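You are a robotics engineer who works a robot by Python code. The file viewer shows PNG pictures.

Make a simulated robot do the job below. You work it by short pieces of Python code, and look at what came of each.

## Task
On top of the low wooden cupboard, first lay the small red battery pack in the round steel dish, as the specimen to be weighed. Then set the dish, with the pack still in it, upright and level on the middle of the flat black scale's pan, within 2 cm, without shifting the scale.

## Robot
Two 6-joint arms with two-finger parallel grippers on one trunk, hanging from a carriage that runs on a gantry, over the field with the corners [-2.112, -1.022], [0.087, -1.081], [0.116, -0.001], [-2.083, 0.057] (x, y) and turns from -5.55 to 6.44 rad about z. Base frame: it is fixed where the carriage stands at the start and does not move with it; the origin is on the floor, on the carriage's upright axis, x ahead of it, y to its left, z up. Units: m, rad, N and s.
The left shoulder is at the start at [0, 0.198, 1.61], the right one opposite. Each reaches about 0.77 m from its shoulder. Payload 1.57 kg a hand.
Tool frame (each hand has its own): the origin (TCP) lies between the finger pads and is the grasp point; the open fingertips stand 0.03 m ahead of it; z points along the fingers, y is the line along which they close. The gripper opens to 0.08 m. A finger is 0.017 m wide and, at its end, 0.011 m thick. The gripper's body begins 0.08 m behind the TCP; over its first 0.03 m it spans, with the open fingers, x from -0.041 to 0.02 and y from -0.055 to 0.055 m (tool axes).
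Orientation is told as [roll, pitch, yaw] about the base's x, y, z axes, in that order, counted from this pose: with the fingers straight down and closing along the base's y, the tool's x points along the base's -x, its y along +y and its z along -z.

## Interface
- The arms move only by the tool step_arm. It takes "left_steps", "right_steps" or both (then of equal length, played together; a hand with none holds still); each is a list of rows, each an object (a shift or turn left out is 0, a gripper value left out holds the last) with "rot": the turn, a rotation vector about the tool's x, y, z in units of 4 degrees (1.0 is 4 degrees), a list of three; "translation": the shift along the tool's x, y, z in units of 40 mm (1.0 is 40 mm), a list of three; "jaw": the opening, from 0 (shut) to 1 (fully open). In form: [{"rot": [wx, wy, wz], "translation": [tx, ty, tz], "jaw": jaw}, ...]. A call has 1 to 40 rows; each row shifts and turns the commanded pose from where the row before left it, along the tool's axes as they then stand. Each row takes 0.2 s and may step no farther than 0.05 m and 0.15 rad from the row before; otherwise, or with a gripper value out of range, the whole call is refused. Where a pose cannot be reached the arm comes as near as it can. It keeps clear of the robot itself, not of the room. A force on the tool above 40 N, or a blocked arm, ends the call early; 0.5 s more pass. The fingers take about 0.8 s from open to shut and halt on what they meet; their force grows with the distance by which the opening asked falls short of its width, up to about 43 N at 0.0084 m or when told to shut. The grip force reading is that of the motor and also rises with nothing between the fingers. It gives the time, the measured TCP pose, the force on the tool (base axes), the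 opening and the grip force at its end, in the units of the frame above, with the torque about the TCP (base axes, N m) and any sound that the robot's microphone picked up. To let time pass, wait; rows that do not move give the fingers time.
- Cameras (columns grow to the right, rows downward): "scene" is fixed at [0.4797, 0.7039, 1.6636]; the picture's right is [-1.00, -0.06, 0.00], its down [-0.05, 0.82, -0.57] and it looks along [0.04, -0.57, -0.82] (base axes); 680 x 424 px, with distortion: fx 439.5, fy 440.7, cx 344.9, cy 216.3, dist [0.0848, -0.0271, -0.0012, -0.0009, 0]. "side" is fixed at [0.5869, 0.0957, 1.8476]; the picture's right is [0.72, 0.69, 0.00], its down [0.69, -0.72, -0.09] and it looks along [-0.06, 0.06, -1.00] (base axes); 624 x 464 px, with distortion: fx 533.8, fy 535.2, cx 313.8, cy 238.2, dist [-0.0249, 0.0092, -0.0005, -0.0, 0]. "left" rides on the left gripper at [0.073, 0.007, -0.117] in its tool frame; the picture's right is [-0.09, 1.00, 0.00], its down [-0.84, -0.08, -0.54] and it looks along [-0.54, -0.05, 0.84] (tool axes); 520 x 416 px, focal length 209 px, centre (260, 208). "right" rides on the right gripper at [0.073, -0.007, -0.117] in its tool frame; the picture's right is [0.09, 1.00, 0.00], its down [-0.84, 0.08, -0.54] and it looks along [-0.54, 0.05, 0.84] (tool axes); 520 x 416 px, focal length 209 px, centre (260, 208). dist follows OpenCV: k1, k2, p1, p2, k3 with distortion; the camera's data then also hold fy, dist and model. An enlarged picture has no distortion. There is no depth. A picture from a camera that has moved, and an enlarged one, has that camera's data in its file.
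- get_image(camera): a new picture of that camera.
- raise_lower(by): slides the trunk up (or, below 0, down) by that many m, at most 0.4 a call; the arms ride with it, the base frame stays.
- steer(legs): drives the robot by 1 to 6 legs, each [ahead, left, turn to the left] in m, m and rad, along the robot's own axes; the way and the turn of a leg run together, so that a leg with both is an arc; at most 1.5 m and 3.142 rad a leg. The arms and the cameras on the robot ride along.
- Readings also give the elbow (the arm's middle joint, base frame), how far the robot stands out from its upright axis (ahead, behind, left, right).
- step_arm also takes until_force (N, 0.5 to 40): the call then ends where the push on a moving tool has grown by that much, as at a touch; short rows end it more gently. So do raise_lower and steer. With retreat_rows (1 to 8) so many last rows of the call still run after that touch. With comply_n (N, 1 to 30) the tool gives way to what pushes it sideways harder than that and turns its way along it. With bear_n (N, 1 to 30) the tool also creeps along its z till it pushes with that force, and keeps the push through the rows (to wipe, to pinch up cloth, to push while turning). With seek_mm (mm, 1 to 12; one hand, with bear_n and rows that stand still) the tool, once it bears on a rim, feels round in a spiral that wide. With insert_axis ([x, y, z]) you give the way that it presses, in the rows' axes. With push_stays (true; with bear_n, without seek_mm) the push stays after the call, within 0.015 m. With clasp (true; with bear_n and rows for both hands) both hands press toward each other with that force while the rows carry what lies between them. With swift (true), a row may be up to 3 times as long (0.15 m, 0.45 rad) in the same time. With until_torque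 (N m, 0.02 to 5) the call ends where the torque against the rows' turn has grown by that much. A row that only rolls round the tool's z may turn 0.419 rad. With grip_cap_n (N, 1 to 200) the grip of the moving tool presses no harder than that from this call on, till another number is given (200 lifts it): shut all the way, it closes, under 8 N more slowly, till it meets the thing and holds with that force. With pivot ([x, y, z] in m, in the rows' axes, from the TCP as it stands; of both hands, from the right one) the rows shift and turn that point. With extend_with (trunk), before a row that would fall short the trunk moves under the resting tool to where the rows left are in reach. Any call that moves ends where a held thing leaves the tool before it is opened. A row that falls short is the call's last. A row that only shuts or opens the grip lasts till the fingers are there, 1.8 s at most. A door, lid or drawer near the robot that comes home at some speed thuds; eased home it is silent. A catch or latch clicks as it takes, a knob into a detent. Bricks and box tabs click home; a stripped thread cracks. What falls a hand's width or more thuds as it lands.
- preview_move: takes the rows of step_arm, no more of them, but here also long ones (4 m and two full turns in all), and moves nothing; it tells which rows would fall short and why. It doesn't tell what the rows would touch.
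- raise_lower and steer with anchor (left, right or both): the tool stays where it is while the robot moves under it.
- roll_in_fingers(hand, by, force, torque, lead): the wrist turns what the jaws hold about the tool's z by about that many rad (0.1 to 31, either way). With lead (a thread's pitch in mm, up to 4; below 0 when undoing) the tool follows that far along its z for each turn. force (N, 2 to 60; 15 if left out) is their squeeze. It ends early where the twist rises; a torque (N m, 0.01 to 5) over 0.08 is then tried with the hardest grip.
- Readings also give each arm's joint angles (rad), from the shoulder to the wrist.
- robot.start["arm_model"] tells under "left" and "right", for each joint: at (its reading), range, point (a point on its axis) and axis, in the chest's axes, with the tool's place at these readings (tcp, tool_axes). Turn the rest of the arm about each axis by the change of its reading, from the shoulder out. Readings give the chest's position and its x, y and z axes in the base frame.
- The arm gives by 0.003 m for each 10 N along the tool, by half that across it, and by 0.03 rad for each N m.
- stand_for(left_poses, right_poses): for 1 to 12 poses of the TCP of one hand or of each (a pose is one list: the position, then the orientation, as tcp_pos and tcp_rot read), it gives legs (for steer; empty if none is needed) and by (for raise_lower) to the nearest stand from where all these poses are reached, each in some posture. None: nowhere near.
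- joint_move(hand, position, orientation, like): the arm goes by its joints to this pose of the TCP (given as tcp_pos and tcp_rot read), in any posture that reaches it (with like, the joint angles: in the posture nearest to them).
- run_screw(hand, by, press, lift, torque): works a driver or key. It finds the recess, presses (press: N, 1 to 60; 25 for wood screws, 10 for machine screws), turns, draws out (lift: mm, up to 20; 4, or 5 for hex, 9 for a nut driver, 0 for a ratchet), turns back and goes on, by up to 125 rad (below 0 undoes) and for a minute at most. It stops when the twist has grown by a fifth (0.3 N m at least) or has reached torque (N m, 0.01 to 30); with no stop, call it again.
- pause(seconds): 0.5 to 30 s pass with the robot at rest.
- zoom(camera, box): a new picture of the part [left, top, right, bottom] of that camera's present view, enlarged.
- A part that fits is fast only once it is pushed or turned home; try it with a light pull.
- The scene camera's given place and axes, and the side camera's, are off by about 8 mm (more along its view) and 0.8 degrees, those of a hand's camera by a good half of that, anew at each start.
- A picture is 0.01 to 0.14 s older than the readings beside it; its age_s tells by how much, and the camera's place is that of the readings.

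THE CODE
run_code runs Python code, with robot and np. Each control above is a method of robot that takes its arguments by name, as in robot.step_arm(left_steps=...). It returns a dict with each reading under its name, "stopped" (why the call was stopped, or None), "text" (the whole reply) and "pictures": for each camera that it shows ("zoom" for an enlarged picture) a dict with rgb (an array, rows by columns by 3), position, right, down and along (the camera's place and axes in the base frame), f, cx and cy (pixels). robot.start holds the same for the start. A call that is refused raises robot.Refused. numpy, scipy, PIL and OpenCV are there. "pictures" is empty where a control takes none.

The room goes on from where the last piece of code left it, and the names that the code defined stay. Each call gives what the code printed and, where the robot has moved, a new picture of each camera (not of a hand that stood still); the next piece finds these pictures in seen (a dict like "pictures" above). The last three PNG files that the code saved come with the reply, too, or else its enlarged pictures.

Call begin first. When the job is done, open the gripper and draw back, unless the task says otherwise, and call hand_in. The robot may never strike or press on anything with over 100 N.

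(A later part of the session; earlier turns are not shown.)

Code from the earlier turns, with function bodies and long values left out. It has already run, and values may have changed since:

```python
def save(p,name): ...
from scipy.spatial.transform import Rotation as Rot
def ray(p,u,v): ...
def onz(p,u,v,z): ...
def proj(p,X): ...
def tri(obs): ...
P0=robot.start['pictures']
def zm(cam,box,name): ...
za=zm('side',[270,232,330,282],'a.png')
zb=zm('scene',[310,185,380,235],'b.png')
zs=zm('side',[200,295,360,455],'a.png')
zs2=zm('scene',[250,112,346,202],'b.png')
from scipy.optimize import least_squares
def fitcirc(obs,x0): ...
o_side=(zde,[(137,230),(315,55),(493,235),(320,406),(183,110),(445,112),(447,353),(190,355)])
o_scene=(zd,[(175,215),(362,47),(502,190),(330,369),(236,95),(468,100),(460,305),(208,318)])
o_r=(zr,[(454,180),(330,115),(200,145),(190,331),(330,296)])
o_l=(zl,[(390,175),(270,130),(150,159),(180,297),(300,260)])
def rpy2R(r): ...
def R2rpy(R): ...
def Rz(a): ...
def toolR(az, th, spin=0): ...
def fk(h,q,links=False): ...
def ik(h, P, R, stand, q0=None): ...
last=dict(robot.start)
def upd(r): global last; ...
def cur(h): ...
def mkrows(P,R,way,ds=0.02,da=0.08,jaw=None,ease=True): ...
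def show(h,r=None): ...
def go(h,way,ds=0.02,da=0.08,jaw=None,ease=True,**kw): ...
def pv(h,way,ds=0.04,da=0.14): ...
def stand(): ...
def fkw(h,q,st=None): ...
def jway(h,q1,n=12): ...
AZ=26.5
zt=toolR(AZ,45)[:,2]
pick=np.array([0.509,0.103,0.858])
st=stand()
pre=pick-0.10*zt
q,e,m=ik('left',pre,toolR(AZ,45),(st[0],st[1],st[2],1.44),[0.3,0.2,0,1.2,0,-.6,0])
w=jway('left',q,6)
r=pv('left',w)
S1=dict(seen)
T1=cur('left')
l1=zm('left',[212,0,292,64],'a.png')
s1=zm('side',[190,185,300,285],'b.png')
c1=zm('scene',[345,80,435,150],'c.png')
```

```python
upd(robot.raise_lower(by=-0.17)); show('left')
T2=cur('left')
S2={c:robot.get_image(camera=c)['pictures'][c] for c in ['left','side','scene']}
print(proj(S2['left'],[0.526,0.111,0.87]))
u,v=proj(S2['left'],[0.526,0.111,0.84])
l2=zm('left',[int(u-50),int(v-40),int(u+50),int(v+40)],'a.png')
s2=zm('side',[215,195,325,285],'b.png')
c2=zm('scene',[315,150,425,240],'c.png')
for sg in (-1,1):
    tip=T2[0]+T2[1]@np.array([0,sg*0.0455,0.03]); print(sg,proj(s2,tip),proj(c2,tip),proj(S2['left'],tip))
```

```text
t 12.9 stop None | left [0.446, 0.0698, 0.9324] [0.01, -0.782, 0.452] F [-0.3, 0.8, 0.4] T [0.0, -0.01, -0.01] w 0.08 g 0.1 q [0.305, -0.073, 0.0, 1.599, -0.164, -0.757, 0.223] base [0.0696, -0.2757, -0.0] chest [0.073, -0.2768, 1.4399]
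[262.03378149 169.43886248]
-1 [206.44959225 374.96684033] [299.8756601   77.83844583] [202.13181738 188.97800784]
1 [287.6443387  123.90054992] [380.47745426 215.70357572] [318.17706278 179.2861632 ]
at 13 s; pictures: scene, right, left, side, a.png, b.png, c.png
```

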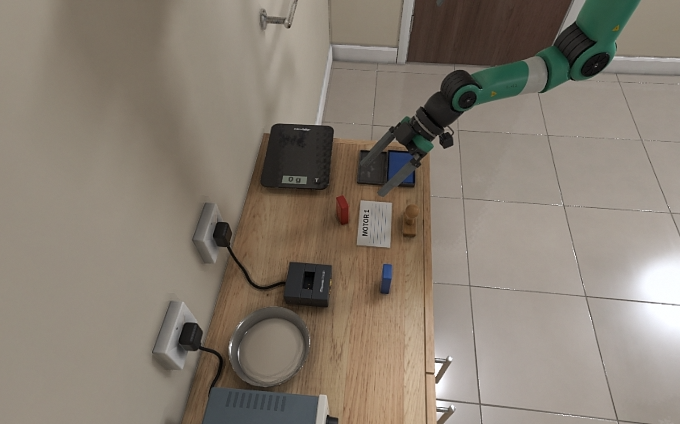

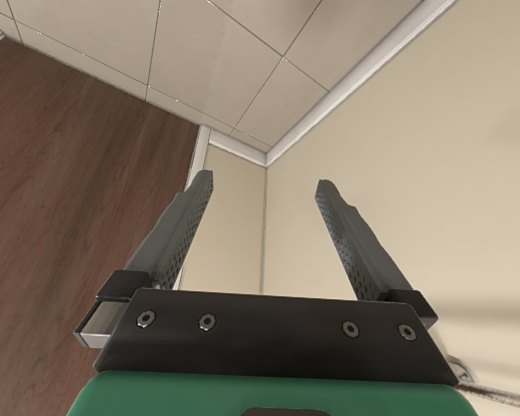

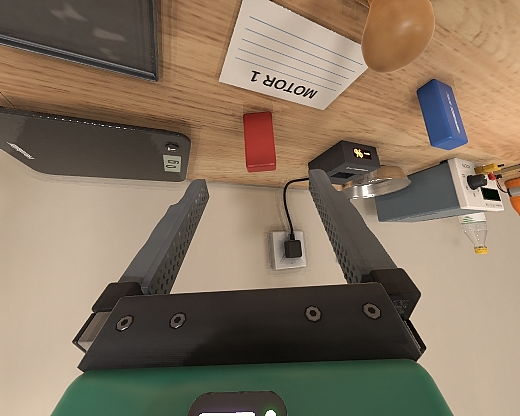

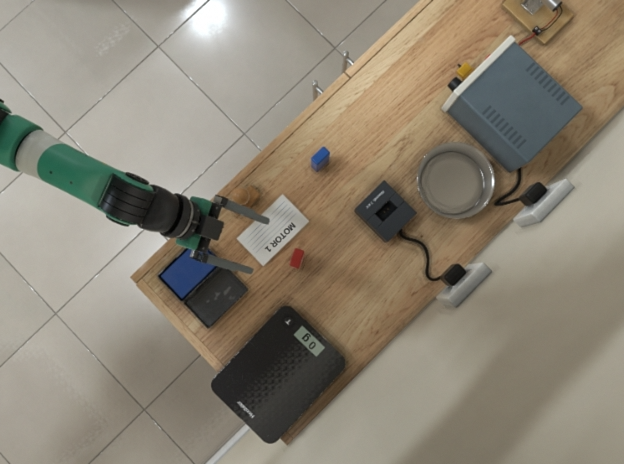

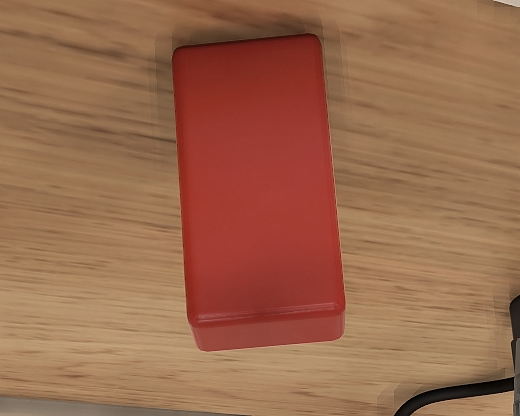

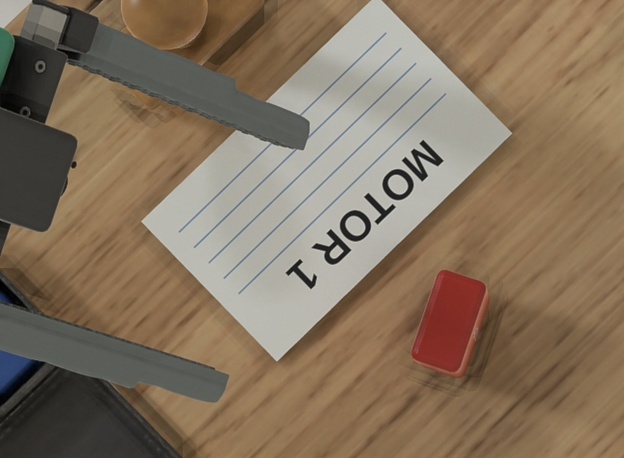

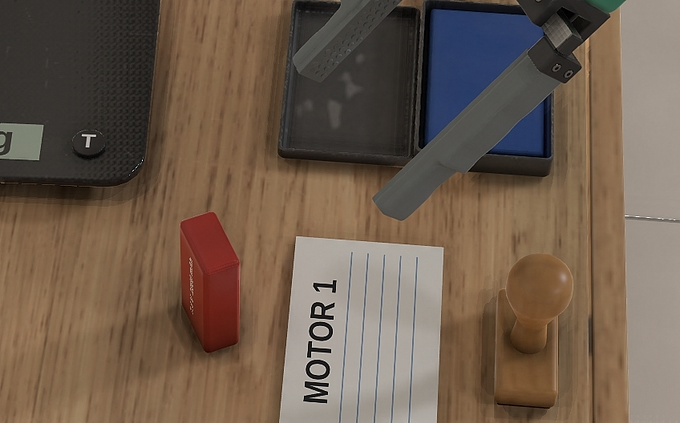

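```python
l2b=zm('left',[185,150,335,230],'a.png')
l2c=zm('left',[140,125,210,190],'b.png')
l2d=zm('left',[205,0,385,130],'c.png')
for sg in (-1,1):
    for x in (0.0085,-0.0085):
        print(sg,x,proj(l2b,T2[0]+T2[1]@np.array([x,sg*0.04,0.03])).round(0))
```

```text
-1 0.0085 [ 75. 168.]
-1 -0.0085 [ 91. 235.]
1 0.0085 [438. 137.]
1 -0.0085 [435. 207.]
at 13 s; pictures: a.png, b.png, c.png
```

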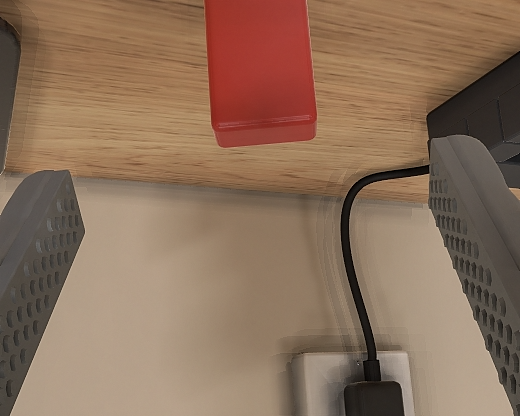

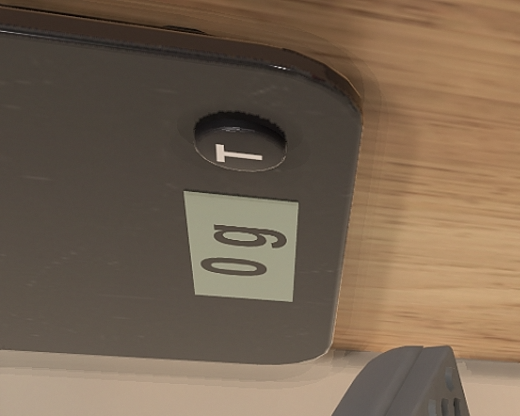

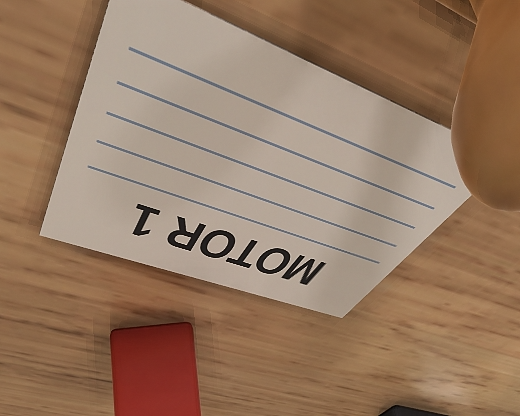

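```python
CAMS=['scene','side','left','right']
def corr(p,d):
    # d: 3 shift + 3 rot in camera axes
    M=np.array([p['right'],p['down'],p['along']]).T
    M2=M@Rot.from_rotvec(d[3:]).as_matrix()
    q={k:v for k,v in p.items() if k!='rgb'}
    q.update(position=np.array(p['position'])+M@d[:3],right=M2[:,0],down=M2[:,1],along=M2[:,2]); return q
def tp(T,x,y,z): return T[0]+T[1]@np.array([x,y,z])
# known-point observations: cam,pic,X,uv,sigma px
known=[('left',l2b,tp(T2,.0085,-.04,.03),(69,170),3),('left',l2b,tp(T2,-.0085,-.04,.03),(85,232),3),('left',l2b,tp(T2,.0085,.04,.03),(430,138),3),('left',l2b,tp(T2,-.0085,.04,.03),(428,204),3),
 ('side',s1,tp(T1,-.0085,-.04,.03),(290,364),4),('side',s1,tp(T1,-.0085,.04,.03),(373,119),4),
 ('side',s2,tp(T2,-.0085,-.04,.03),(229,375),4),('side',s2,tp(T2,-.0085,.04,.03),(304,150),4),
 ('scene',c1,tp(T1,.0085,-.04,.03),(215,175),4),('scene',c1,tp(T1,-.0085,-.04,.03),(184,157),4),('scene',c1,tp(T1,-.0085,.04,.03),(295,328),4),
 ('scene',c2,tp(T2,.0085,-.04,.03),(320,82),4),('scene',c2,tp(T2,-.0085,.04,.03),(373,199),4)]
pts={'A':[('side',s1,397,371),('side',s2,277,361),('scene',c2,296,236),('left',l2d,40,235),('left',P0['left'],184,160)],
 'B':[('side',s1,607,166),('side',s2,512,133),('left',l2d,342,318),('left',P0['left'],252,155),('scene',P0['scene'],357,245)],
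 'C':[('side',s1,274,245),('side',s2,141,222),('scene',c2,443,247),('left',P0['left'],166,127),('right',P0['right'],304,183)],
 'd1':[('side',zs,374,87),('scene',zs2,379,338),('left',l2c,298,202)],
 'd2':[('side',zs,440,153),('scene',zs2,263,333),('left',l2c,293,302)],
 'd3':[('side',zs,417,175),('scene',zs2,269,298),('left',l2c,195,294)],
 'd4':[('side',zs,351,109),('scene',zs2,382,302),('left',l2c,184,190)],
 'hx':[('side',zs,214,327),('scene',zs2,360,80),('left',S1['left'],43,43)],
 'tc':[('side',zs,333,430),('scene',zs2,179,99)]}
# pack corners (near/far=-1/+1, side -1/+1, top 0/1)
box=[('left',l2,(-1,-1,0),172,48),('left',l2,(-1,1,0),320,32),('left',l2,(-1,-1,1),187,323),('left',l2,(-1,1,1),346,310),('left',l2,(1,-1,1),198,353),('left',l2,(1,1,1),344,340),
 ('left',l1,(-1,-1,0),162,41),('left',l1,(-1,1,0),324,23),('left',l1,(-1,-1,1),177,298),('left',l1,(-1,1,1),347,281),('left',l1,(1,-1,1),189,379),('left',l1,(1,1,1),351,362),
 ('side',za,(-1,1,1),265,143),('side',za,(1,1,1),353,171),('side',za,(1,-1,1),300,334),('side',za,(-1,-1,1),212,304),
 ('scene',zb,(1,-1,1),262,101),('scene',zb,(-1,-1,1),327,83),('scene',zb,(-1,1,1),373,176),('scene',zb,(1,1,1),307,197),('scene',zb,(1,1,0),309,342),('scene',zb,(-1,1,0),371,321)]
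rim=[('side',)+o_side,('scene',)+o_scene,('right',)+o_r,('left',)+o_l]
names=list(pts)
def unpack(x):
    D={c:x[6*i:6*i+6] for i,c in enumerate(CAMS)}
    return D,x[24:31],x[31:35],{n:x[35+3*i:38+3*i] for i,n in enumerate(names)}
def resid(x):
    D,b,c,X=unpack(x); r=[]
    for k in CAMS:
        s=(0.006,0.01) if k in('scene','side') else (0.0035,0.006)
        r+=list(D[k][:3]/s[0])+list(D[k][3:]/s[1])
    for k,p,Y,uv,s in known: r+=list((proj(corr(p,D[k]),Y)-uv)/s)
    for n in names:
        for k,p,u,v in pts[n]: r+=list((proj(corr(p,D[k]),X[n])-(u,v))/max(1.2,p['f']*0.002))
    for k,p,(i,j,t),u,v in box:
        Y=np.array([b[0],b[1],b[2]])+Rz(b[3])@np.array([i*b[4]/2,j*b[5]/2,t*b[6]])
        r+=list((proj(corr(p,D[k]),Y)-(u,v))/max(1.2,p['f']*0.0025))
    for k,p,uvs in rim:
        pc=corr(p,D[k]); a=np.linspace(0,2*np.pi,720)
        for u,v in uvs:
            Y=onz(pc,u,v,c[2]); d=Y[:2]-c[:2]; Yc=np.r_[c[:2]+d/np.linalg.norm(d)*c[3],c[2]]
            t=np.array([-d[1],d[0],0])/np.linalg.norm(d); e=proj(pc,Yc); tt=proj(pc,Yc+1e-3*t)-e; tt/=np.linalg.norm(tt)
            r.append(np.cross(np.r_[tt,0],np.r_[e-(u,v),0])[2]/max(1.5,p['f']*0.002))
    for n in 'ABC': r.append((X[n][2]-b[2]-0.0005)/0.0005)
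    for n in ['d2','d3','d4','hx']: r.append((X[n][2]-X['d1'][2])/0.0005)
    return np.array(r)
x0=np.r_[np.zeros(24),[0.526,0.111,0.805,0.45,0.018,0.034,0.06],[0.642,0.43,0.84,0.075],np.concatenate([tri([(p,u,v) for k,p,u,v in pts[n]])[0] for n in names])]
sol=least_squares(resid,x0,loss='soft_l1',x_scale=0.01)
D,b,c,X=unpack(sol.x); np.set_printoptions(suppress=True,precision=4,linewidth=150)
print(np.sqrt(np.mean(sol.fun**2)),np.abs(sol.fun).max()); print(D); print('pack',b,np.degrees(b[3])); print('dish',c); print(X)
```

```text
0.3890832504380647 1.5987359351089723
{'scene': array([ 0.    ,  0.0003,  0.0051, -0.003 , -0.0025, -0.0028]), 'side': array([-0.0014, -0.0022, -0.0026,  0.0023,  0.0003, -0.0085]), 'left': array([ 0.002 ,  0.    , -0.0019, -0.0023, -0.0022, -0.0015]), 'right': array([-0.0016,  0.0005,  0.0036, -0.0001, -0.0087,  0.0022])}
pack [0.5266 0.1124 0.8017 0.4461 0.0175 0.0341 0.0674] 25.561816838311998
dish [0.639  0.4335 0.8403 0.0749]
{'A': array([0.4865, 0.0564, 0.8022]), 'B': array([0.4896, 0.1827, 0.8022]), 'C': array([0.4101, 0.0584, 0.8021]), 'd1': array([0.6209, 0.028 , 0.8184]), 'd2': array([0.6815, 0.0289, 0.8184]), 'd3': array([0.6814, 0.0052, 0.8184]), 'd4': array([0.621 , 0.0045, 0.8185]), 'hx': array([ 0.6539, -0.1586,  0.8184]), 'tc': array([ 0.7602, -0.1554,  0.7997])}
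at 13 s; pictures: none, as the robot has not moved
```

```python
AZ=25.6; u_=np.array([np.cos(np.radians(AZ)),np.sin(np.radians(AZ)),0])
Rp=toolR(AZ,45); zt=Rp[:,2]
pick=np.array([b[0],b[1],0.858])-0.0195*u_
print(pick, ik('left',pick,Rp,stand(),last['left_joint angles']))
r=pv('left',[(pick-0.05*zt,Rp),(pick,Rp)])
if 'every row is in reach' in r['text']:
    go('left',[(pick-0.05*zt,Rp)],0.012,0.05,jaw=0.7)
    go('left',[(pick,Rp)],0.005,0.05,until_force=5)
l3=zm('left',[190,120,330,232],'a.png')
s3=zm('side',[255,222,335,288],'b.png')
c3=zm('scene',[310,170,400,235],'c.png')
```

```text
[0.509 0.104 0.858] (array([ 0.37,  0.31,  0.  ,  0.74, -0.21, -0.28,  0.26]), np.float64(0.0), np.float64(0.68))
every row is in reach
t 14.6 stop None | left [0.4767, 0.0891, 0.8922] [-0.008, -0.788, 0.455] F [1.3, 0.4, 0.0] T [0.0, -0.02, 0.0] w 0.056 g 0.0 q [0.353, 0.084, 0.0, 1.234, -0.129, -0.536, 0.183] base [0.0696, -0.2757, -0.0] chest [0.0731, -0.2768, 1.4402]
t 17.6 stop None | left [0.5105, 0.104, 0.8584] [0.008, -0.785, 0.436] F [0.2, -0.2, 0.4] T [0.01, -0.03, -0.02] w 0.056 g 0.0 q [0.36, 0.326, 0.0, 0.716, -0.237, -0.265, 0.283] base [0.0697, -0.2757, -0.0] chest [0.0731, -0.2768, 1.4402]
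at 18 s; pictures: scene, left, side, a.png, b.png, c.png
```

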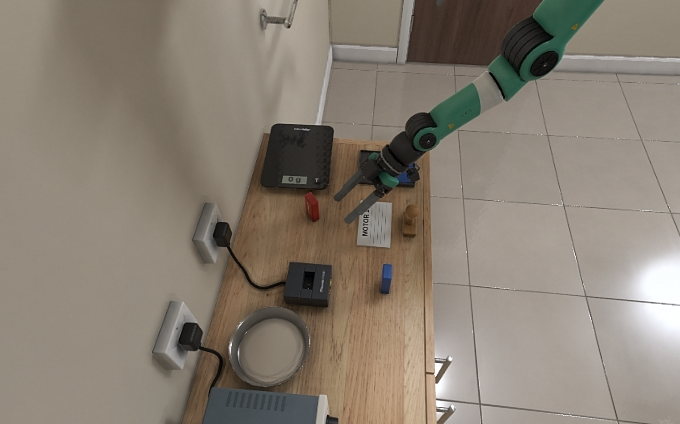

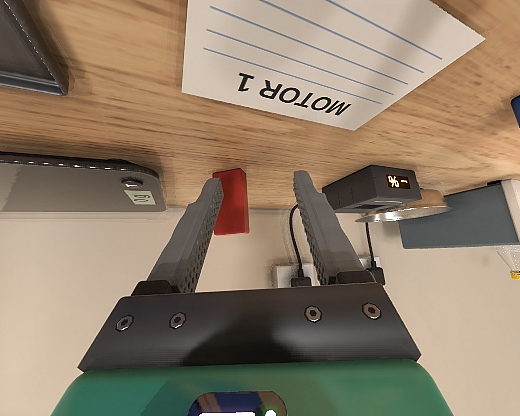

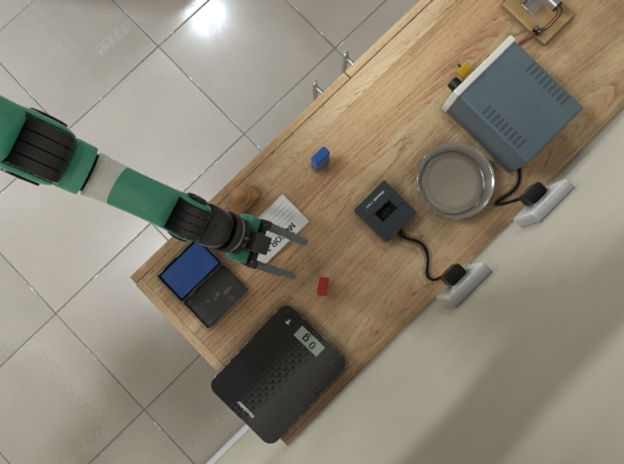

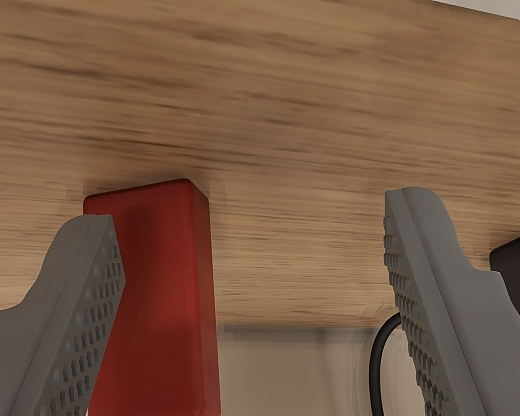

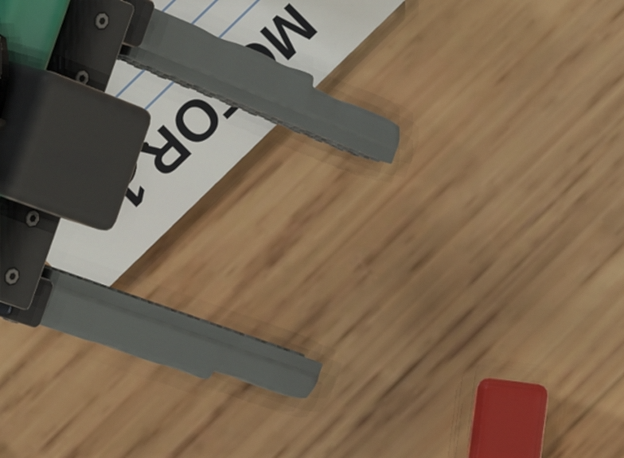

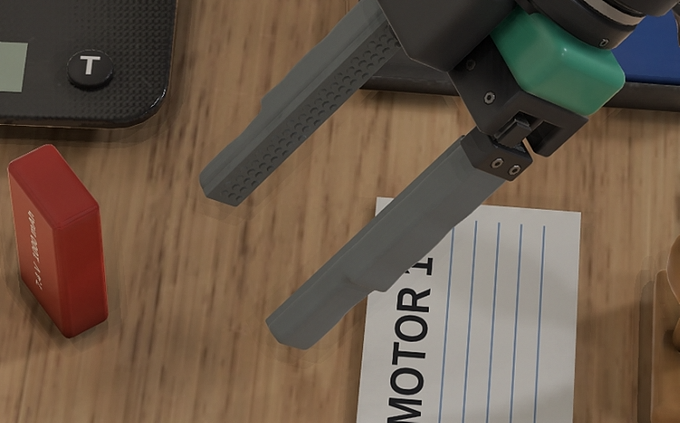

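```python
print(last['text'])
go('left',[(pick-0.04*zt,Rp)],0.01,0.05,jaw=1.0)
upd(robot.pause(seconds=2))
T4=cur('left')
s4=zm('side',[293,262,353,312],'a.png')
c4=zm('scene',[277,182,347,232],'b.png')
l4=zm('left',[190,150,290,230],'c.png')
```

```text
time: 17.6
left_tcp_pos: [0.5105, 0.104, 0.8584]
left_tcp_rot: [0.008, -0.785, 0.436]
left_contact_force: [0.2, -0.2, 0.4]
left_wrist_torque: [0.01, -0.03, -0.02]
left_width: 0.056
left_gripper_force: 0.0
left_joint angles: [0.36, 0.326, 0.0, 0.716, -0.237, -0.265, 0.283]
left_elbow: [0.1937, -0.0302, 1.1616]
right_tcp_pos: [0.2175, -0.7635, 0.8589]
right_tcp_rot: [0.004, -0.548, -1.104]
right_contact_force: [0.0, -0.5, 0.8]
right_wrist_torque: [0.0, 0.04, -0.02]
right_width: 0.08
right_gripper_force: 0.0
right_joint angles: [1.107, -0.159, 0.0, 1.501, 0.005, -0.792, -0.005]
right_elbow: [0.0647, -0.4588, 1.1352]
left joints allow a turn about the tool's z of: [3.316, -2.618]
trunk travel left (down, up): [-0.439, 0.197]
robot x, y, heading: [0.0697, -0.2757, -0.0]
stands out: [0.479, 0.094, 0.426, 0.532]
chest position: [0.0731, -0.2768, 1.4402]
chest axes: [[1.0, 0.0, 0.0], [0.0, 1.0, 0.0], [0.0, 0.0, 1.0]]
t 19.4 stop None | left [0.4824, 0.0926, 0.8862] [-0.002, -0.779, 0.452] F [0.1, -0.2, 0.9] T [0.04, 0.01, -0.03] w 0.08 g 0.0 q [0.353, 0.12, 0.0, 1.168, -0.136, -0.513, 0.188] base [0.0697, -0.2757, -0.0] chest [0.073, -0.2768, 1.4402]
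at 21 s; pictures: scene, left, side, a.png, b.png, c.png
```

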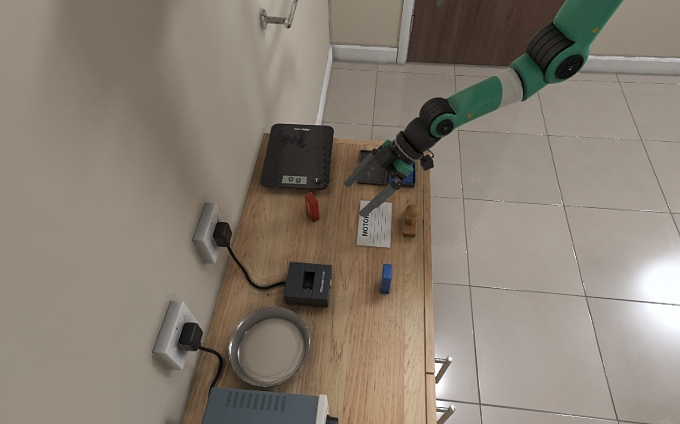

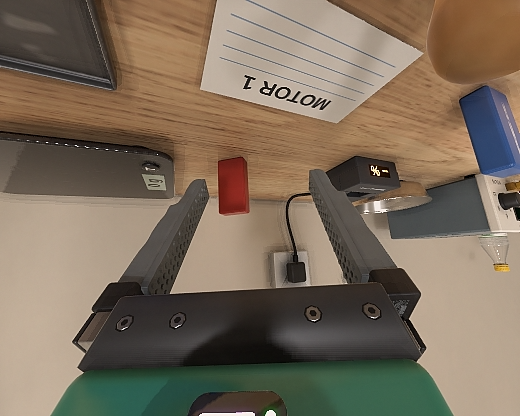

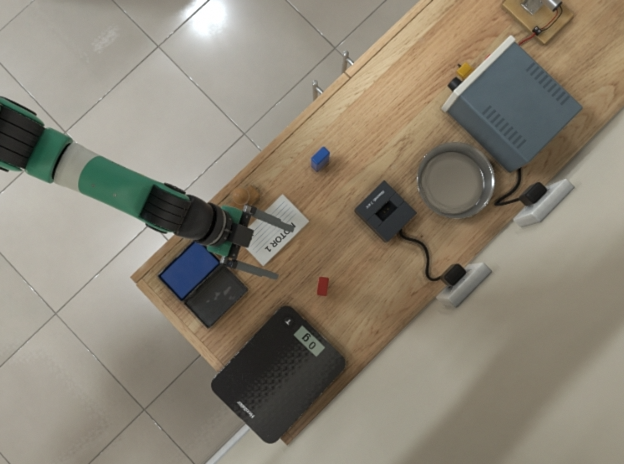

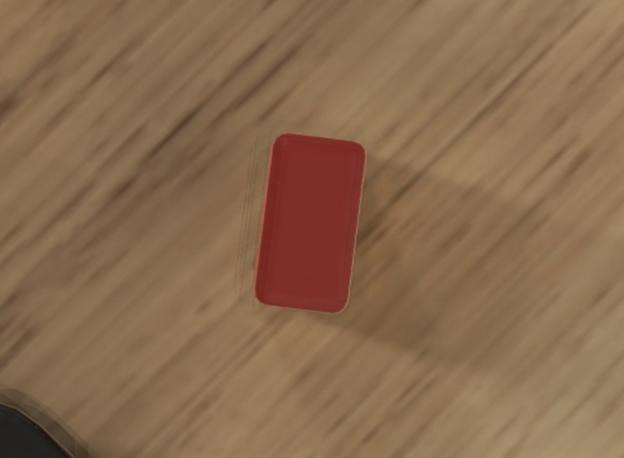

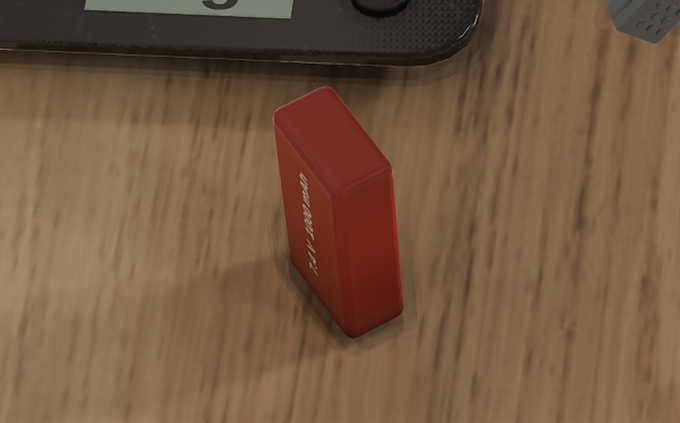

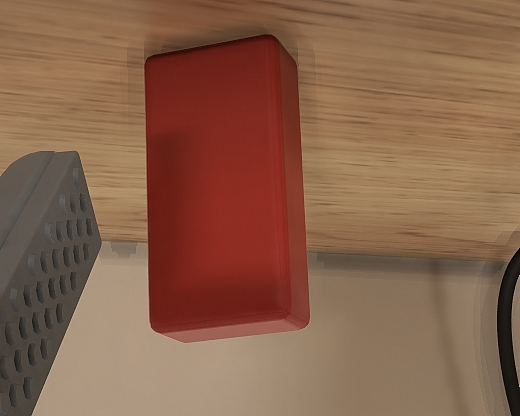

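```python
def fitbox(obs,x0):
    def rs(x):
        r=[]
        for k,p,(i,j,t),u,v in obs:
            Y=np.array([x[0],x[1],b[2]])+Rz(x[2])@np.array([i*b[4]/2,j*b[5]/2,t*b[6]])
            r+=list((proj(corr(p,D[k]),Y)-(u,v))/(p['f']*0.0025))
        return r
    s=least_squares(rs,x0,x_scale=0.01); return s.x,np.round(s.fun,1)
obs=[('side',s4,(-1,1,1),274,131),('side',s4,(1,1,1),367,142),('side',s4,(1,-1,1),347,315),('side',s4,(-1,-1,1),253,304),
('scene',c4,(1,-1,1),271,109),('scene',c4,(-1,-1,1),329,83),('scene',c4,(-1,1,1),393,166),('scene',c4,(1,1,1),335,196),('scene',c4,(1,1,0),351,341),('scene',c4,(-1,1,0),404,313),
('left',l4,(-1,-1,0),144,57),('left',l4,(-1,1,0),274,32),('left',l4,(-1,-1,1),150,333),('left',l4,(1,1,1),310,328),('left',l4,(1,-1,1),181,344)]
pk,rr=fitbox(obs,[0.6,0.11,0.6]); print(pk,np.degrees(pk[2]),rr)
AZ=np.degrees(pk[2]); u_=np.array([np.cos(pk[2]),np.sin(pk[2]),0]); Rp=toolR(AZ,45); zt=Rp[:,2]
pick=np.array([pk[0],pk[1],0.858])-0.0195*u_
for st in [stand(),(0.073,-0.277,0,1.40),(0.1,-0.33,0,1.40),(0.1,-0.33,0,1.42),(0.1,-0.33,0,1.38)]:
    print(st,[ik('left',pick-d*zt,Rp,st,last['left_joint angles']) for d in (0,0.08)])
```

```text
[0.5963 0.109  0.6516] 37.33263787725103 [ 0.1 -0.1 -0.3 -0.1 -0.3 -0.3  0.2 -0.3  0.2  0.2  0.1 -0.1  0.3  0.2  0.4  0.1  0.3 -0.   0.4 -0.1 -0.6  0.9  0.3  0.9 -0.8 -0.2  1.2  0.4 -0.3
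  0.1]
(0.0731, -0.2768, -0.0, 1.4402) [(array([ 0.23,  0.63,  0.  ,  0.25, -1.06, -0.29,  1.35]), np.float64(0.0312), np.float64(0.22)), (array([ 0.13,  0.29,  0.  ,  1.06, -0.57, -0.71,  0.84]), np.float64(0.0), np.float64(0.25))]
(0.073, -0.277, 0, 1.4) [(array([ 0.21,  0.68,  0.  ,  0.25, -1.01, -0.36,  1.3 ]), np.float64(0.0037), np.float64(0.22)), (array([ 0.13,  0.24,  0.  ,  1.3 , -0.47, -0.88,  0.7 ]), np.float64(0.0), np.float64(0.08))]
(0.1, -0.33, 0, 1.4) [(array([ 0.35,  0.56,  0.  ,  0.5 , -0.62, -0.36,  0.81]), np.float64(0.0), np.float64(0.47)), (array([ 0.3 ,  0.19,  0.  ,  1.38, -0.33, -0.84,  0.48]), np.float64(0.0), np.float64(0.12))]
(0.1, -0.33, 0, 1.42) [(array([ 0.36,  0.64,  0.  ,  0.25, -0.98, -0.23,  1.18]), np.float64(0.01), np.float64(0.22)), (array([ 0.3 ,  0.2 ,  0.  ,  1.27, -0.36, -0.75,  0.52]), np.float64(0.0), np.float64(0.21))]
(0.1, -0.33, 0, 1.38) [(array([ 0.35,  0.47,  0.  ,  0.78, -0.43, -0.52,  0.59]), np.float64(0.0), np.float64(0.44)), (array([ 0.3 ,  0.18,  0.  ,  1.47, -0.31, -0.92,  0.44]), np.float64(0.0), np.float64(0.04))]
at 21 s; pictures: none, as the robot has not moved
```

```python
upd(robot.raise_lower(by=0.07)); show('left')
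bx,by_,_=last['robot x, y, heading']
upd(robot.steer(legs=[[0.097-bx,-0.355-by_,0]])); show('left')
st=stand(); dz=st[3]-1.385
tgt=pick-0.065*zt+[0,0,dz]
r=pv('left',[(tgt,Rp)])
if 'every row is in reach' in r['text']:
    go('left',[(tgt,Rp)],0.015,0.06)
    upd(robot.raise_lower(by=-dz)); show('left')
    print(pick-0.065*zt, ik('left',pick,Rp,stand(),last['left_joint angles']))
s5=zm('side',[273,242,353,312],'a.png')
l5=zm('left',[200,120,320,216],'c.png')
```

```text
t 22.7 stop None | left [0.4825, 0.0932, 0.9564] [-0.002, -0.779, 0.452] F [0.1, 0.5, 0.5] T [-0.02, 0.03, 0.03] w 0.08 g 0.1 q [0.354, 0.122, 0.0, 1.164, -0.134, -0.511, 0.188] base [0.0697, -0.2757, -0.0] chest [0.0707, -0.2751, 1.511]
t 24.0 stop None | left [0.5095, 0.0141, 0.957] [-0.002, -0.779, 0.452] F [-0.8, 0.1, -0.4] T [-0.01, -0.01, -0.02] w 0.08 g 0.1 q [0.354, 0.12, 0.0, 1.171, -0.134, -0.517, 0.187] base [0.0986, -0.3538, 0.003] chest [0.0987, -0.3539, 1.5097]
every row is in reach
t 26.3 stop None | left [0.5439, 0.0694, 1.0286] [-0.002, -0.782, 0.651] F [0.6, -0.1, -0.1] T [0.02, -0.04, -0.02] w 0.08 g 0.0 q [0.38, 0.251, 0.0, 1.3, -0.26, -0.803, 0.374] base [0.0987, -0.354, 0.003] chest [0.0988, -0.354, 1.5097]
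t 28.2 stop None | left [0.5434, 0.07, 0.9034] [-0.003, -0.785, 0.648] F [0.1, 1.0, -0.5] T [0.02, 0.0, -0.01] w 0.08 g 0.0 q [0.38, 0.253, 0.0, 1.3, -0.26, -0.803, 0.374] base [0.0987, -0.354, 0.003] chest [0.0995, -0.3526, 1.3859]
[0.5442 0.0693 0.904 ] (array([ 0.41,  0.55,  0.  ,  0.58, -0.45, -0.4 ,  0.59]), np.float64(0.0), np.float64(0.55))
at 28 s; pictures: scene, right, left, side, a.png, c.png
```

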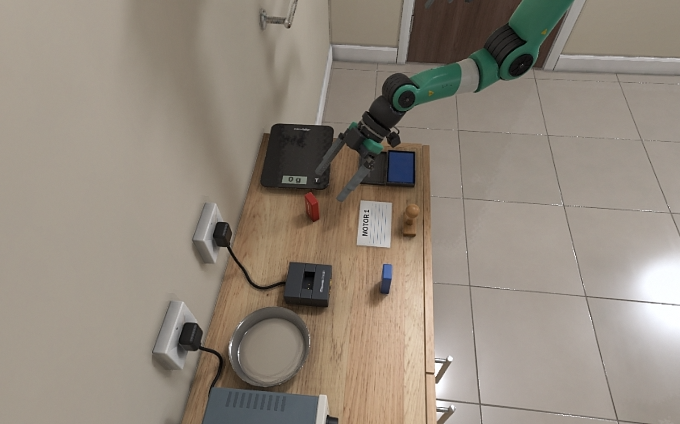

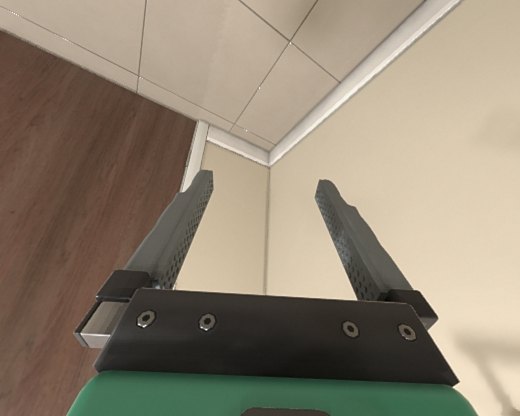

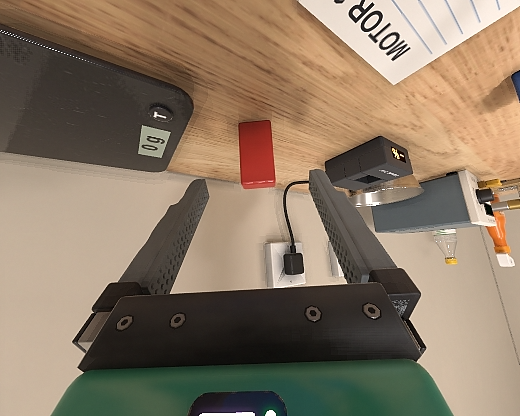

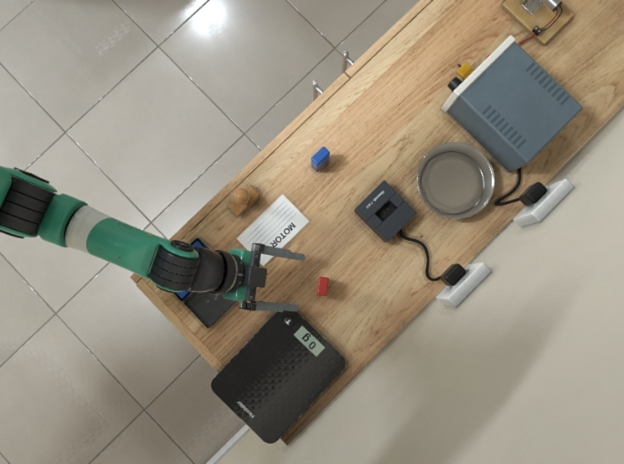

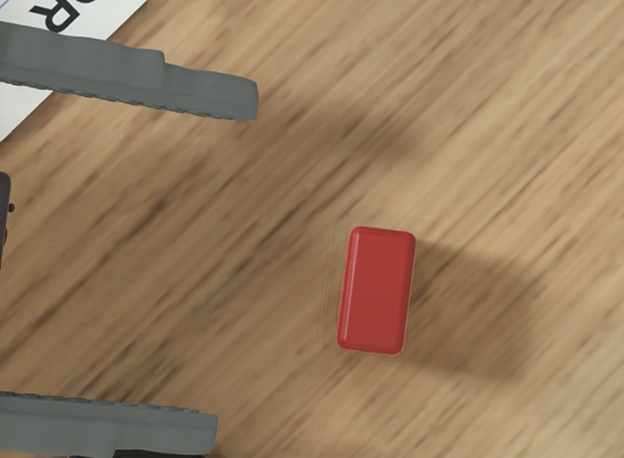

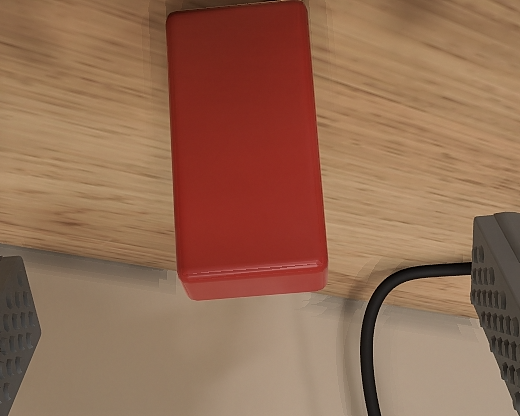

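```python
print(fitbox([('left',l5,(-1,-1,0),165,12),('left',l5,(-1,-1,1),176,280),('left',l5,(-1,1,1),328,267),('left',l5,(1,-1,1),189,302),('left',l5,(1,1,1),327,290),
('side',s5,(-1,1,1),350,225),('side',s5,(1,1,1),417,233),('side',s5,(1,-1,1),402,355),('side',s5,(-1,-1,1),336,348)],pk))
go('left',[(pick,Rp)],0.005,0.05,until_force=4)
l6=zm('left',[190,120,330,232],'a.png')
s6=zm('side',[273,242,353,322],'b.png')
c6=zm('scene',[277,172,357,232],'c.png')
```

```text
(array([0.5953, 0.1081, 0.6514]), array([-0.6,  0.1,  0.1,  0.3,  0.3,  0.3, -0.5,  0.7,  0.7,  0.8, -0.4, -0.2, -0.9, -0.2, -0.8, -0.2, -0.4, -0.3]))
t 32.1 stop None | left [0.5807, 0.0964, 0.8575] [-0.002, -0.786, 0.659] F [-0.5, -0.5, -0.1] T [-0.03, 0.0, 0.01] w 0.08 g 0.0 q [0.408, 0.555, 0.0, 0.578, -0.457, -0.401, 0.604] base [0.0987, -0.354, 0.003] chest [0.0996, -0.3526, 1.3863]
at 32 s; pictures: scene, left, side, a.png, b.png, c.png
```

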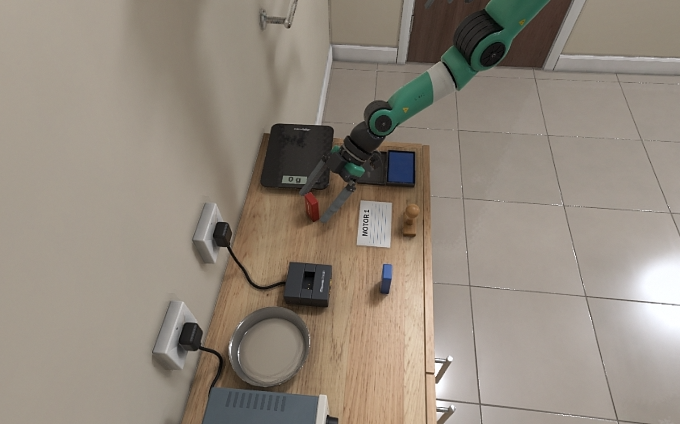

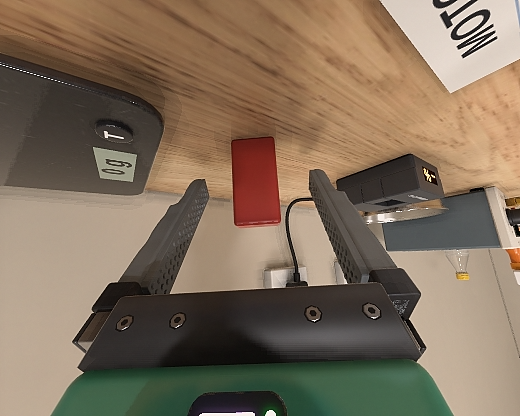

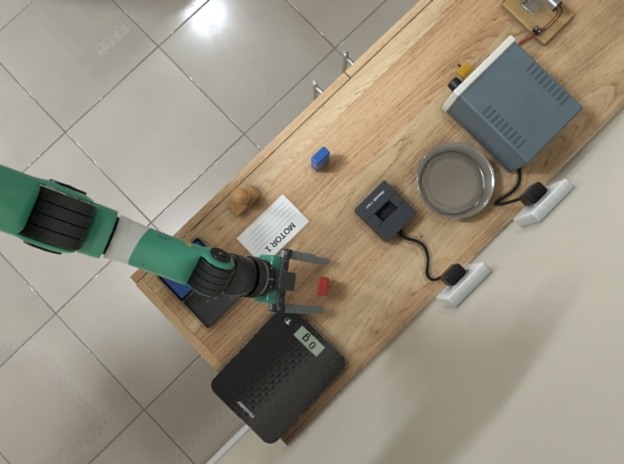

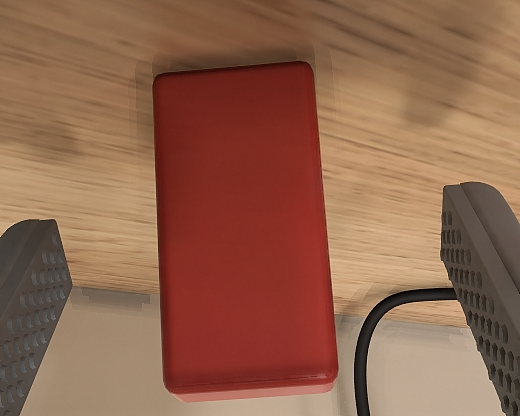

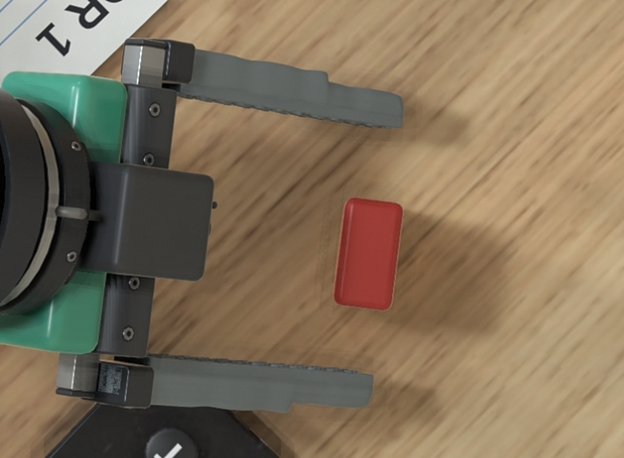

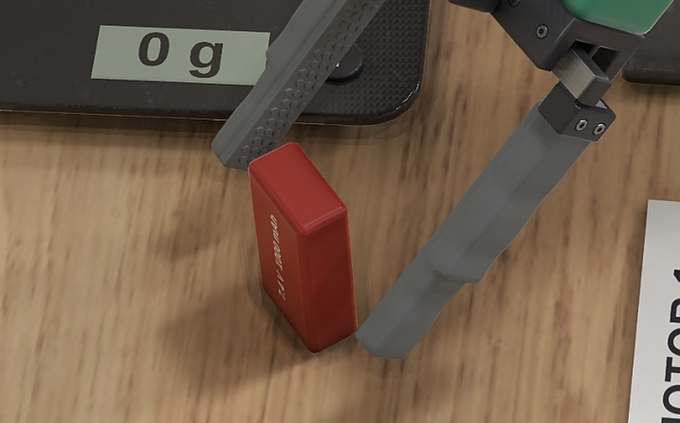

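```python
def jaw(h,j,n=5,**kw):
    r=upd(robot.step_arm(**{h+'_steps':[{'jaw':float(j)}]*n},**kw)); show(h); return r
P,R=cur('left')
go('left',[(P+0.0018*u_-0.0008*Rp[:,1],Rp)],0.005,0.05,jaw=0.6)
jaw('left',0.0,6,grip_cap_n=25)
Tg=cur('left')
if 0.028<last['left_width']<0.038:
    go('left',[(Tg[0]+[0,0,0.03],Tg[1])],0.006,0.05)
l7=zm('left',[190,120,330,232],'a.png')
c7=zm('scene',[270,160,360,232],'c.png')
```

```text
t 32.8 stop None | left [0.5816, 0.097, 0.8565] [-0.002, -0.786, 0.659] F [-0.2, 0.7, 0.4] T [0.02, 0.0, 0.0] w 0.0478 g 0.0 q [0.407, 0.572, 0.0, 0.543, -0.478, -0.387, 0.627] base [0.0987, -0.354, 0.003] chest [0.0996, -0.3526, 1.3863]
t 35.0 stop None | left [0.5816, 0.097, 0.8564] [0.006, -0.789, 0.641] F [-0.1, 0.7, -0.1] T [-0.04, -0.03, 0.03] w 0.0342 g 24.9 q [0.407, 0.571, 0.0, 0.543, -0.483, -0.382, 0.623] base [0.0987, -0.354, 0.003] chest [0.0996, -0.3526, 1.3863]
t 36.9 stop None | left [0.5818, 0.0968, 0.886] [0.007, -0.786, 0.643] F [-0.1, -0.4, -0.6] T [-0.04, -0.01, -0.04] w 0.0342 g 24.7 q [0.405, 0.468, 0.0, 0.876, -0.316, -0.595, 0.433] base [0.0987, -0.354, 0.003] chest [0.0996, -0.3527, 1.3863]
at 37 s; pictures: scene, left, side, a.png, c.png
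```

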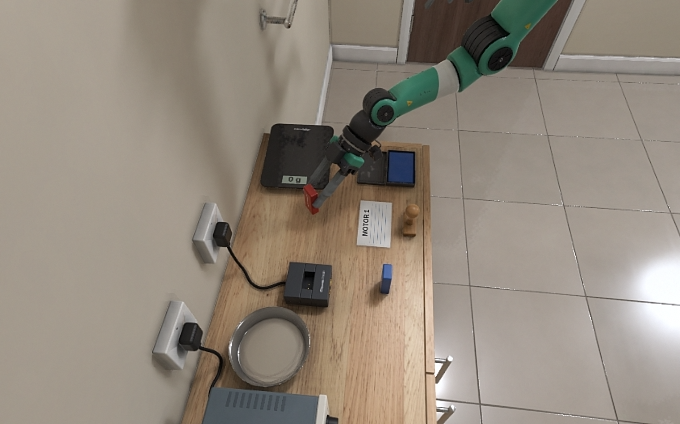

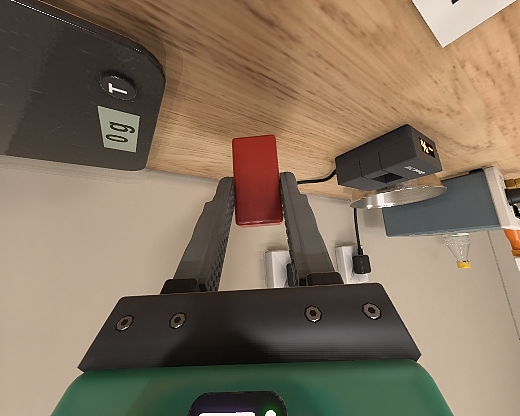

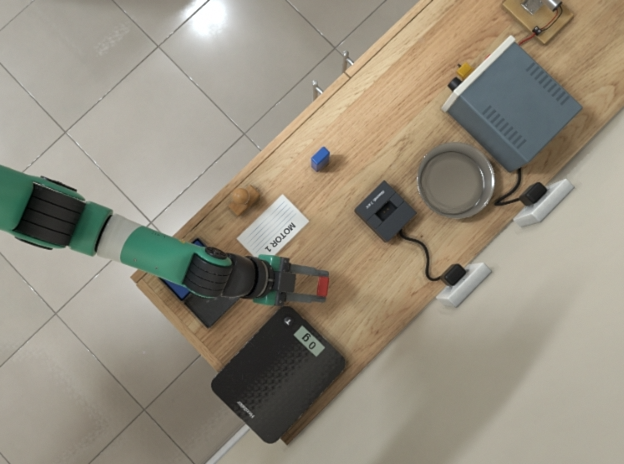

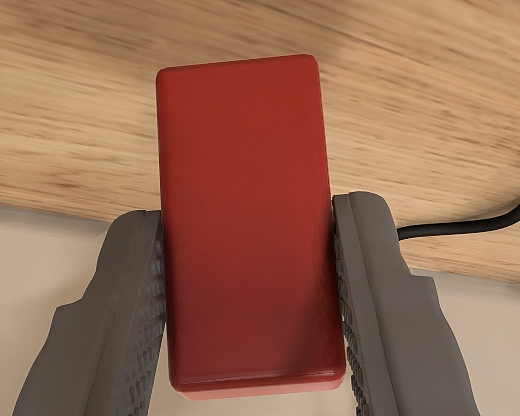

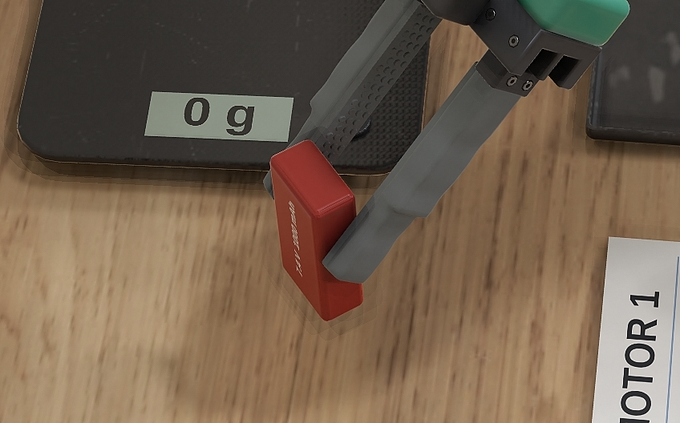

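```python
packT=Tg[1].T@(np.array([0.5958,0.1086,0.8354])-Tg[0]); print('pack in tool',packT)
upd(robot.raise_lower(by=0.13)); show('left')
dish=np.array([c[0],c[1]])
AZr=15; Rr=toolR(AZr,45,180)
rel=np.array([dish[0],dish[1],0.8035+0.00875])-Rr@packT
print('rel',rel)
ST=(0.105,-0.015,-0.5,1.375)
for off in ([0,0,0],[0,0,0.03],[-0.06,-0.02,0.06],[-0.1,-0.05,0.06]):
    print(off,ik('left',rel+off,Rr,ST,[1.1,.4,0,.7,.6,-.4,2.2]))
q1=[0.95,0.05,0,1.45,0.2,-0.72,2.7]
w=jway('left',q1,16)
for P,R in w[3::4]: print(P.round(3))
print('at new stand',fkw('left',q1,(ST[0],ST[1],ST[2],1.515))[0])
r=pv('left',w)
```

```text
pack in tool [0.002  0.0006 0.0278]
t 39.1 stop None | left [0.5833, 0.0961, 1.0164] [0.007, -0.788, 0.642] F [-1.6, 0.0, -1.0] T [0.0, -0.02, -0.02] w 0.0342 g 24.7 q [0.407, 0.466, 0.0, 0.888, -0.311, -0.604, 0.428] base [0.0987, -0.354, 0.003] chest [0.0987, -0.3534, 1.5153]
rel [0.6185 0.4287 0.8305]
[0, 0, 0] (array([ 1.21,  0.37,  0.  ,  0.83,  0.62, -0.56,  2.27]), np.float64(0.0), np.float64(0.4))
[0, 0, 0.03] (array([ 1.21,  0.31,  0.  ,  1.07,  0.49, -0.71,  2.43]), np.float64(0.0), np.float64(0.25))
[-0.06, -0.02, 0.06] (array([ 1.29,  0.07,  0.  ,  1.53,  0.46, -0.94,  2.47]), np.float64(0.0), np.float64(0.02))
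[-0.1, -0.05, 0.06] (array([ 1.32, -0.1 ,  0.  ,  1.71,  0.47, -0.96,  2.44]), np.float64(0.0019), np.float64(0.0))
[0.529 0.136 1.008]
[0.476 0.163 1.002]
[0.425 0.18  1.002]
[0.376 0.187 1.008]
at new stand [0.6089 0.3248 1.0073]
every row is in reach
at 39 s; pictures: scene, right, left, side
```

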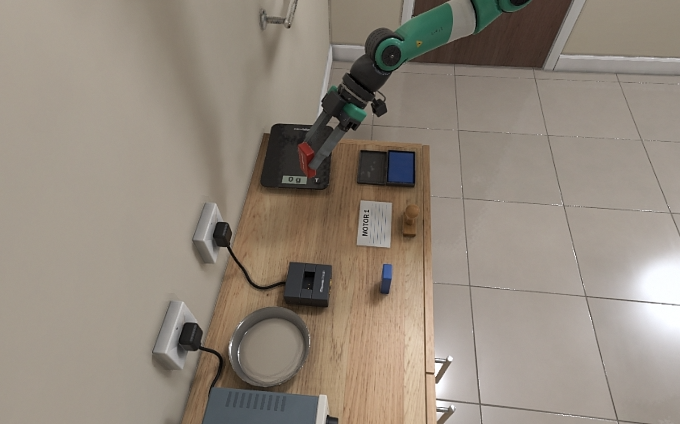

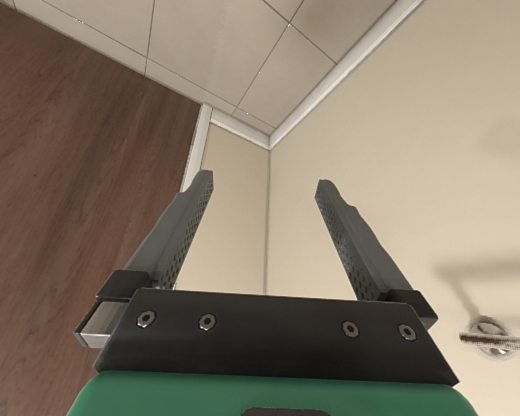

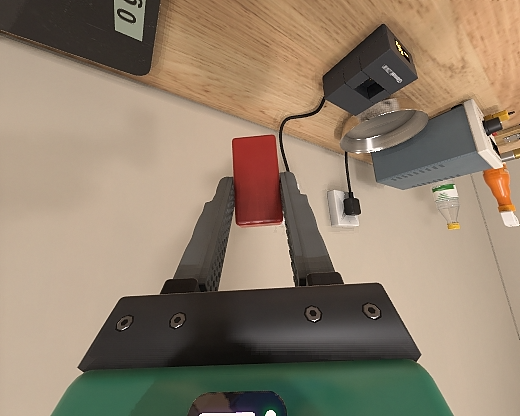

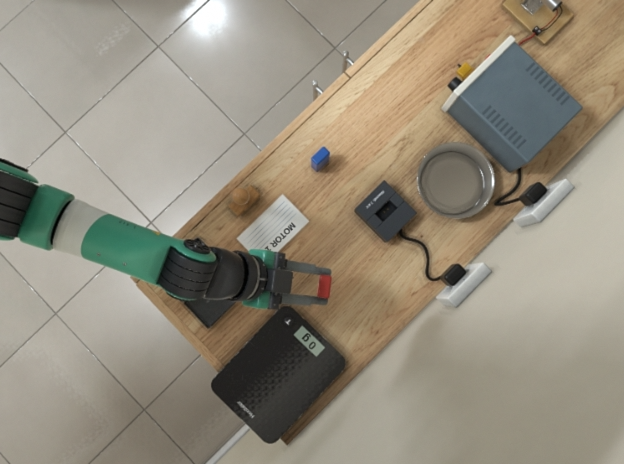

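```python
q1=[1.08,0.05,0,1.45,0.3,-0.72,2.6]
w=jway('left',q1,16)
r=pv('left',w)
assert 'every row is in reach' in r['text']
go('left',w,0.02,0.09,ease=False)
h=last['robot x, y, heading'][2]
upd(robot.steer(legs=[[0,0,-0.5-h]])); show('left')
bx,by_,h=last['robot x, y, heading']
d=Rz(h).T@np.array([0.105-bx,-0.02-by_,0])
upd(robot.steer(legs=[[float(d[0]),float(d[1]),0]])); show('left')
```

```text
every row is in reach
t 49.7 stop None | left [0.3406, 0.2151, 1.0114] [-0.133, 0.809, -2.511] F [-0.7, 0.0, 0.5] T [-0.03, 0.01, 0.02] w 0.0342 g 24.3 q [1.091, 0.049, 0.0, 1.461, 0.307, -0.737, 2.592] base [0.0987, -0.354, 0.003] chest [0.0987, -0.3533, 1.5154]
t 51.6 stop None | left [0.5902, 0.0232, 1.0116] [-0.13, 0.807, -3.026] F [-0.2, -0.4, -1.6] T [-0.02, 0.01, -0.02] w 0.0342 g 24.9 q [1.093, 0.049, 0.0, 1.461, 0.307, -0.737, 2.59] base [0.1003, -0.3528, -0.51] chest [0.0987, -0.3533, 1.5154]
t 54.0 stop None | left [0.5955, 0.3584, 1.0109] [-0.13, 0.807, -3.026] F [0.2, -0.6, -0.5] T [-0.01, 0.07, 0.01] w 0.0342 g 24.5 q [1.093, 0.049, 0.0, 1.461, 0.307, -0.737, 2.59] base [0.1014, -0.0153, -0.513] chest [0.1055, -0.0161, 1.5148]
at 54 s; pictures: scene, right, left, side
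```

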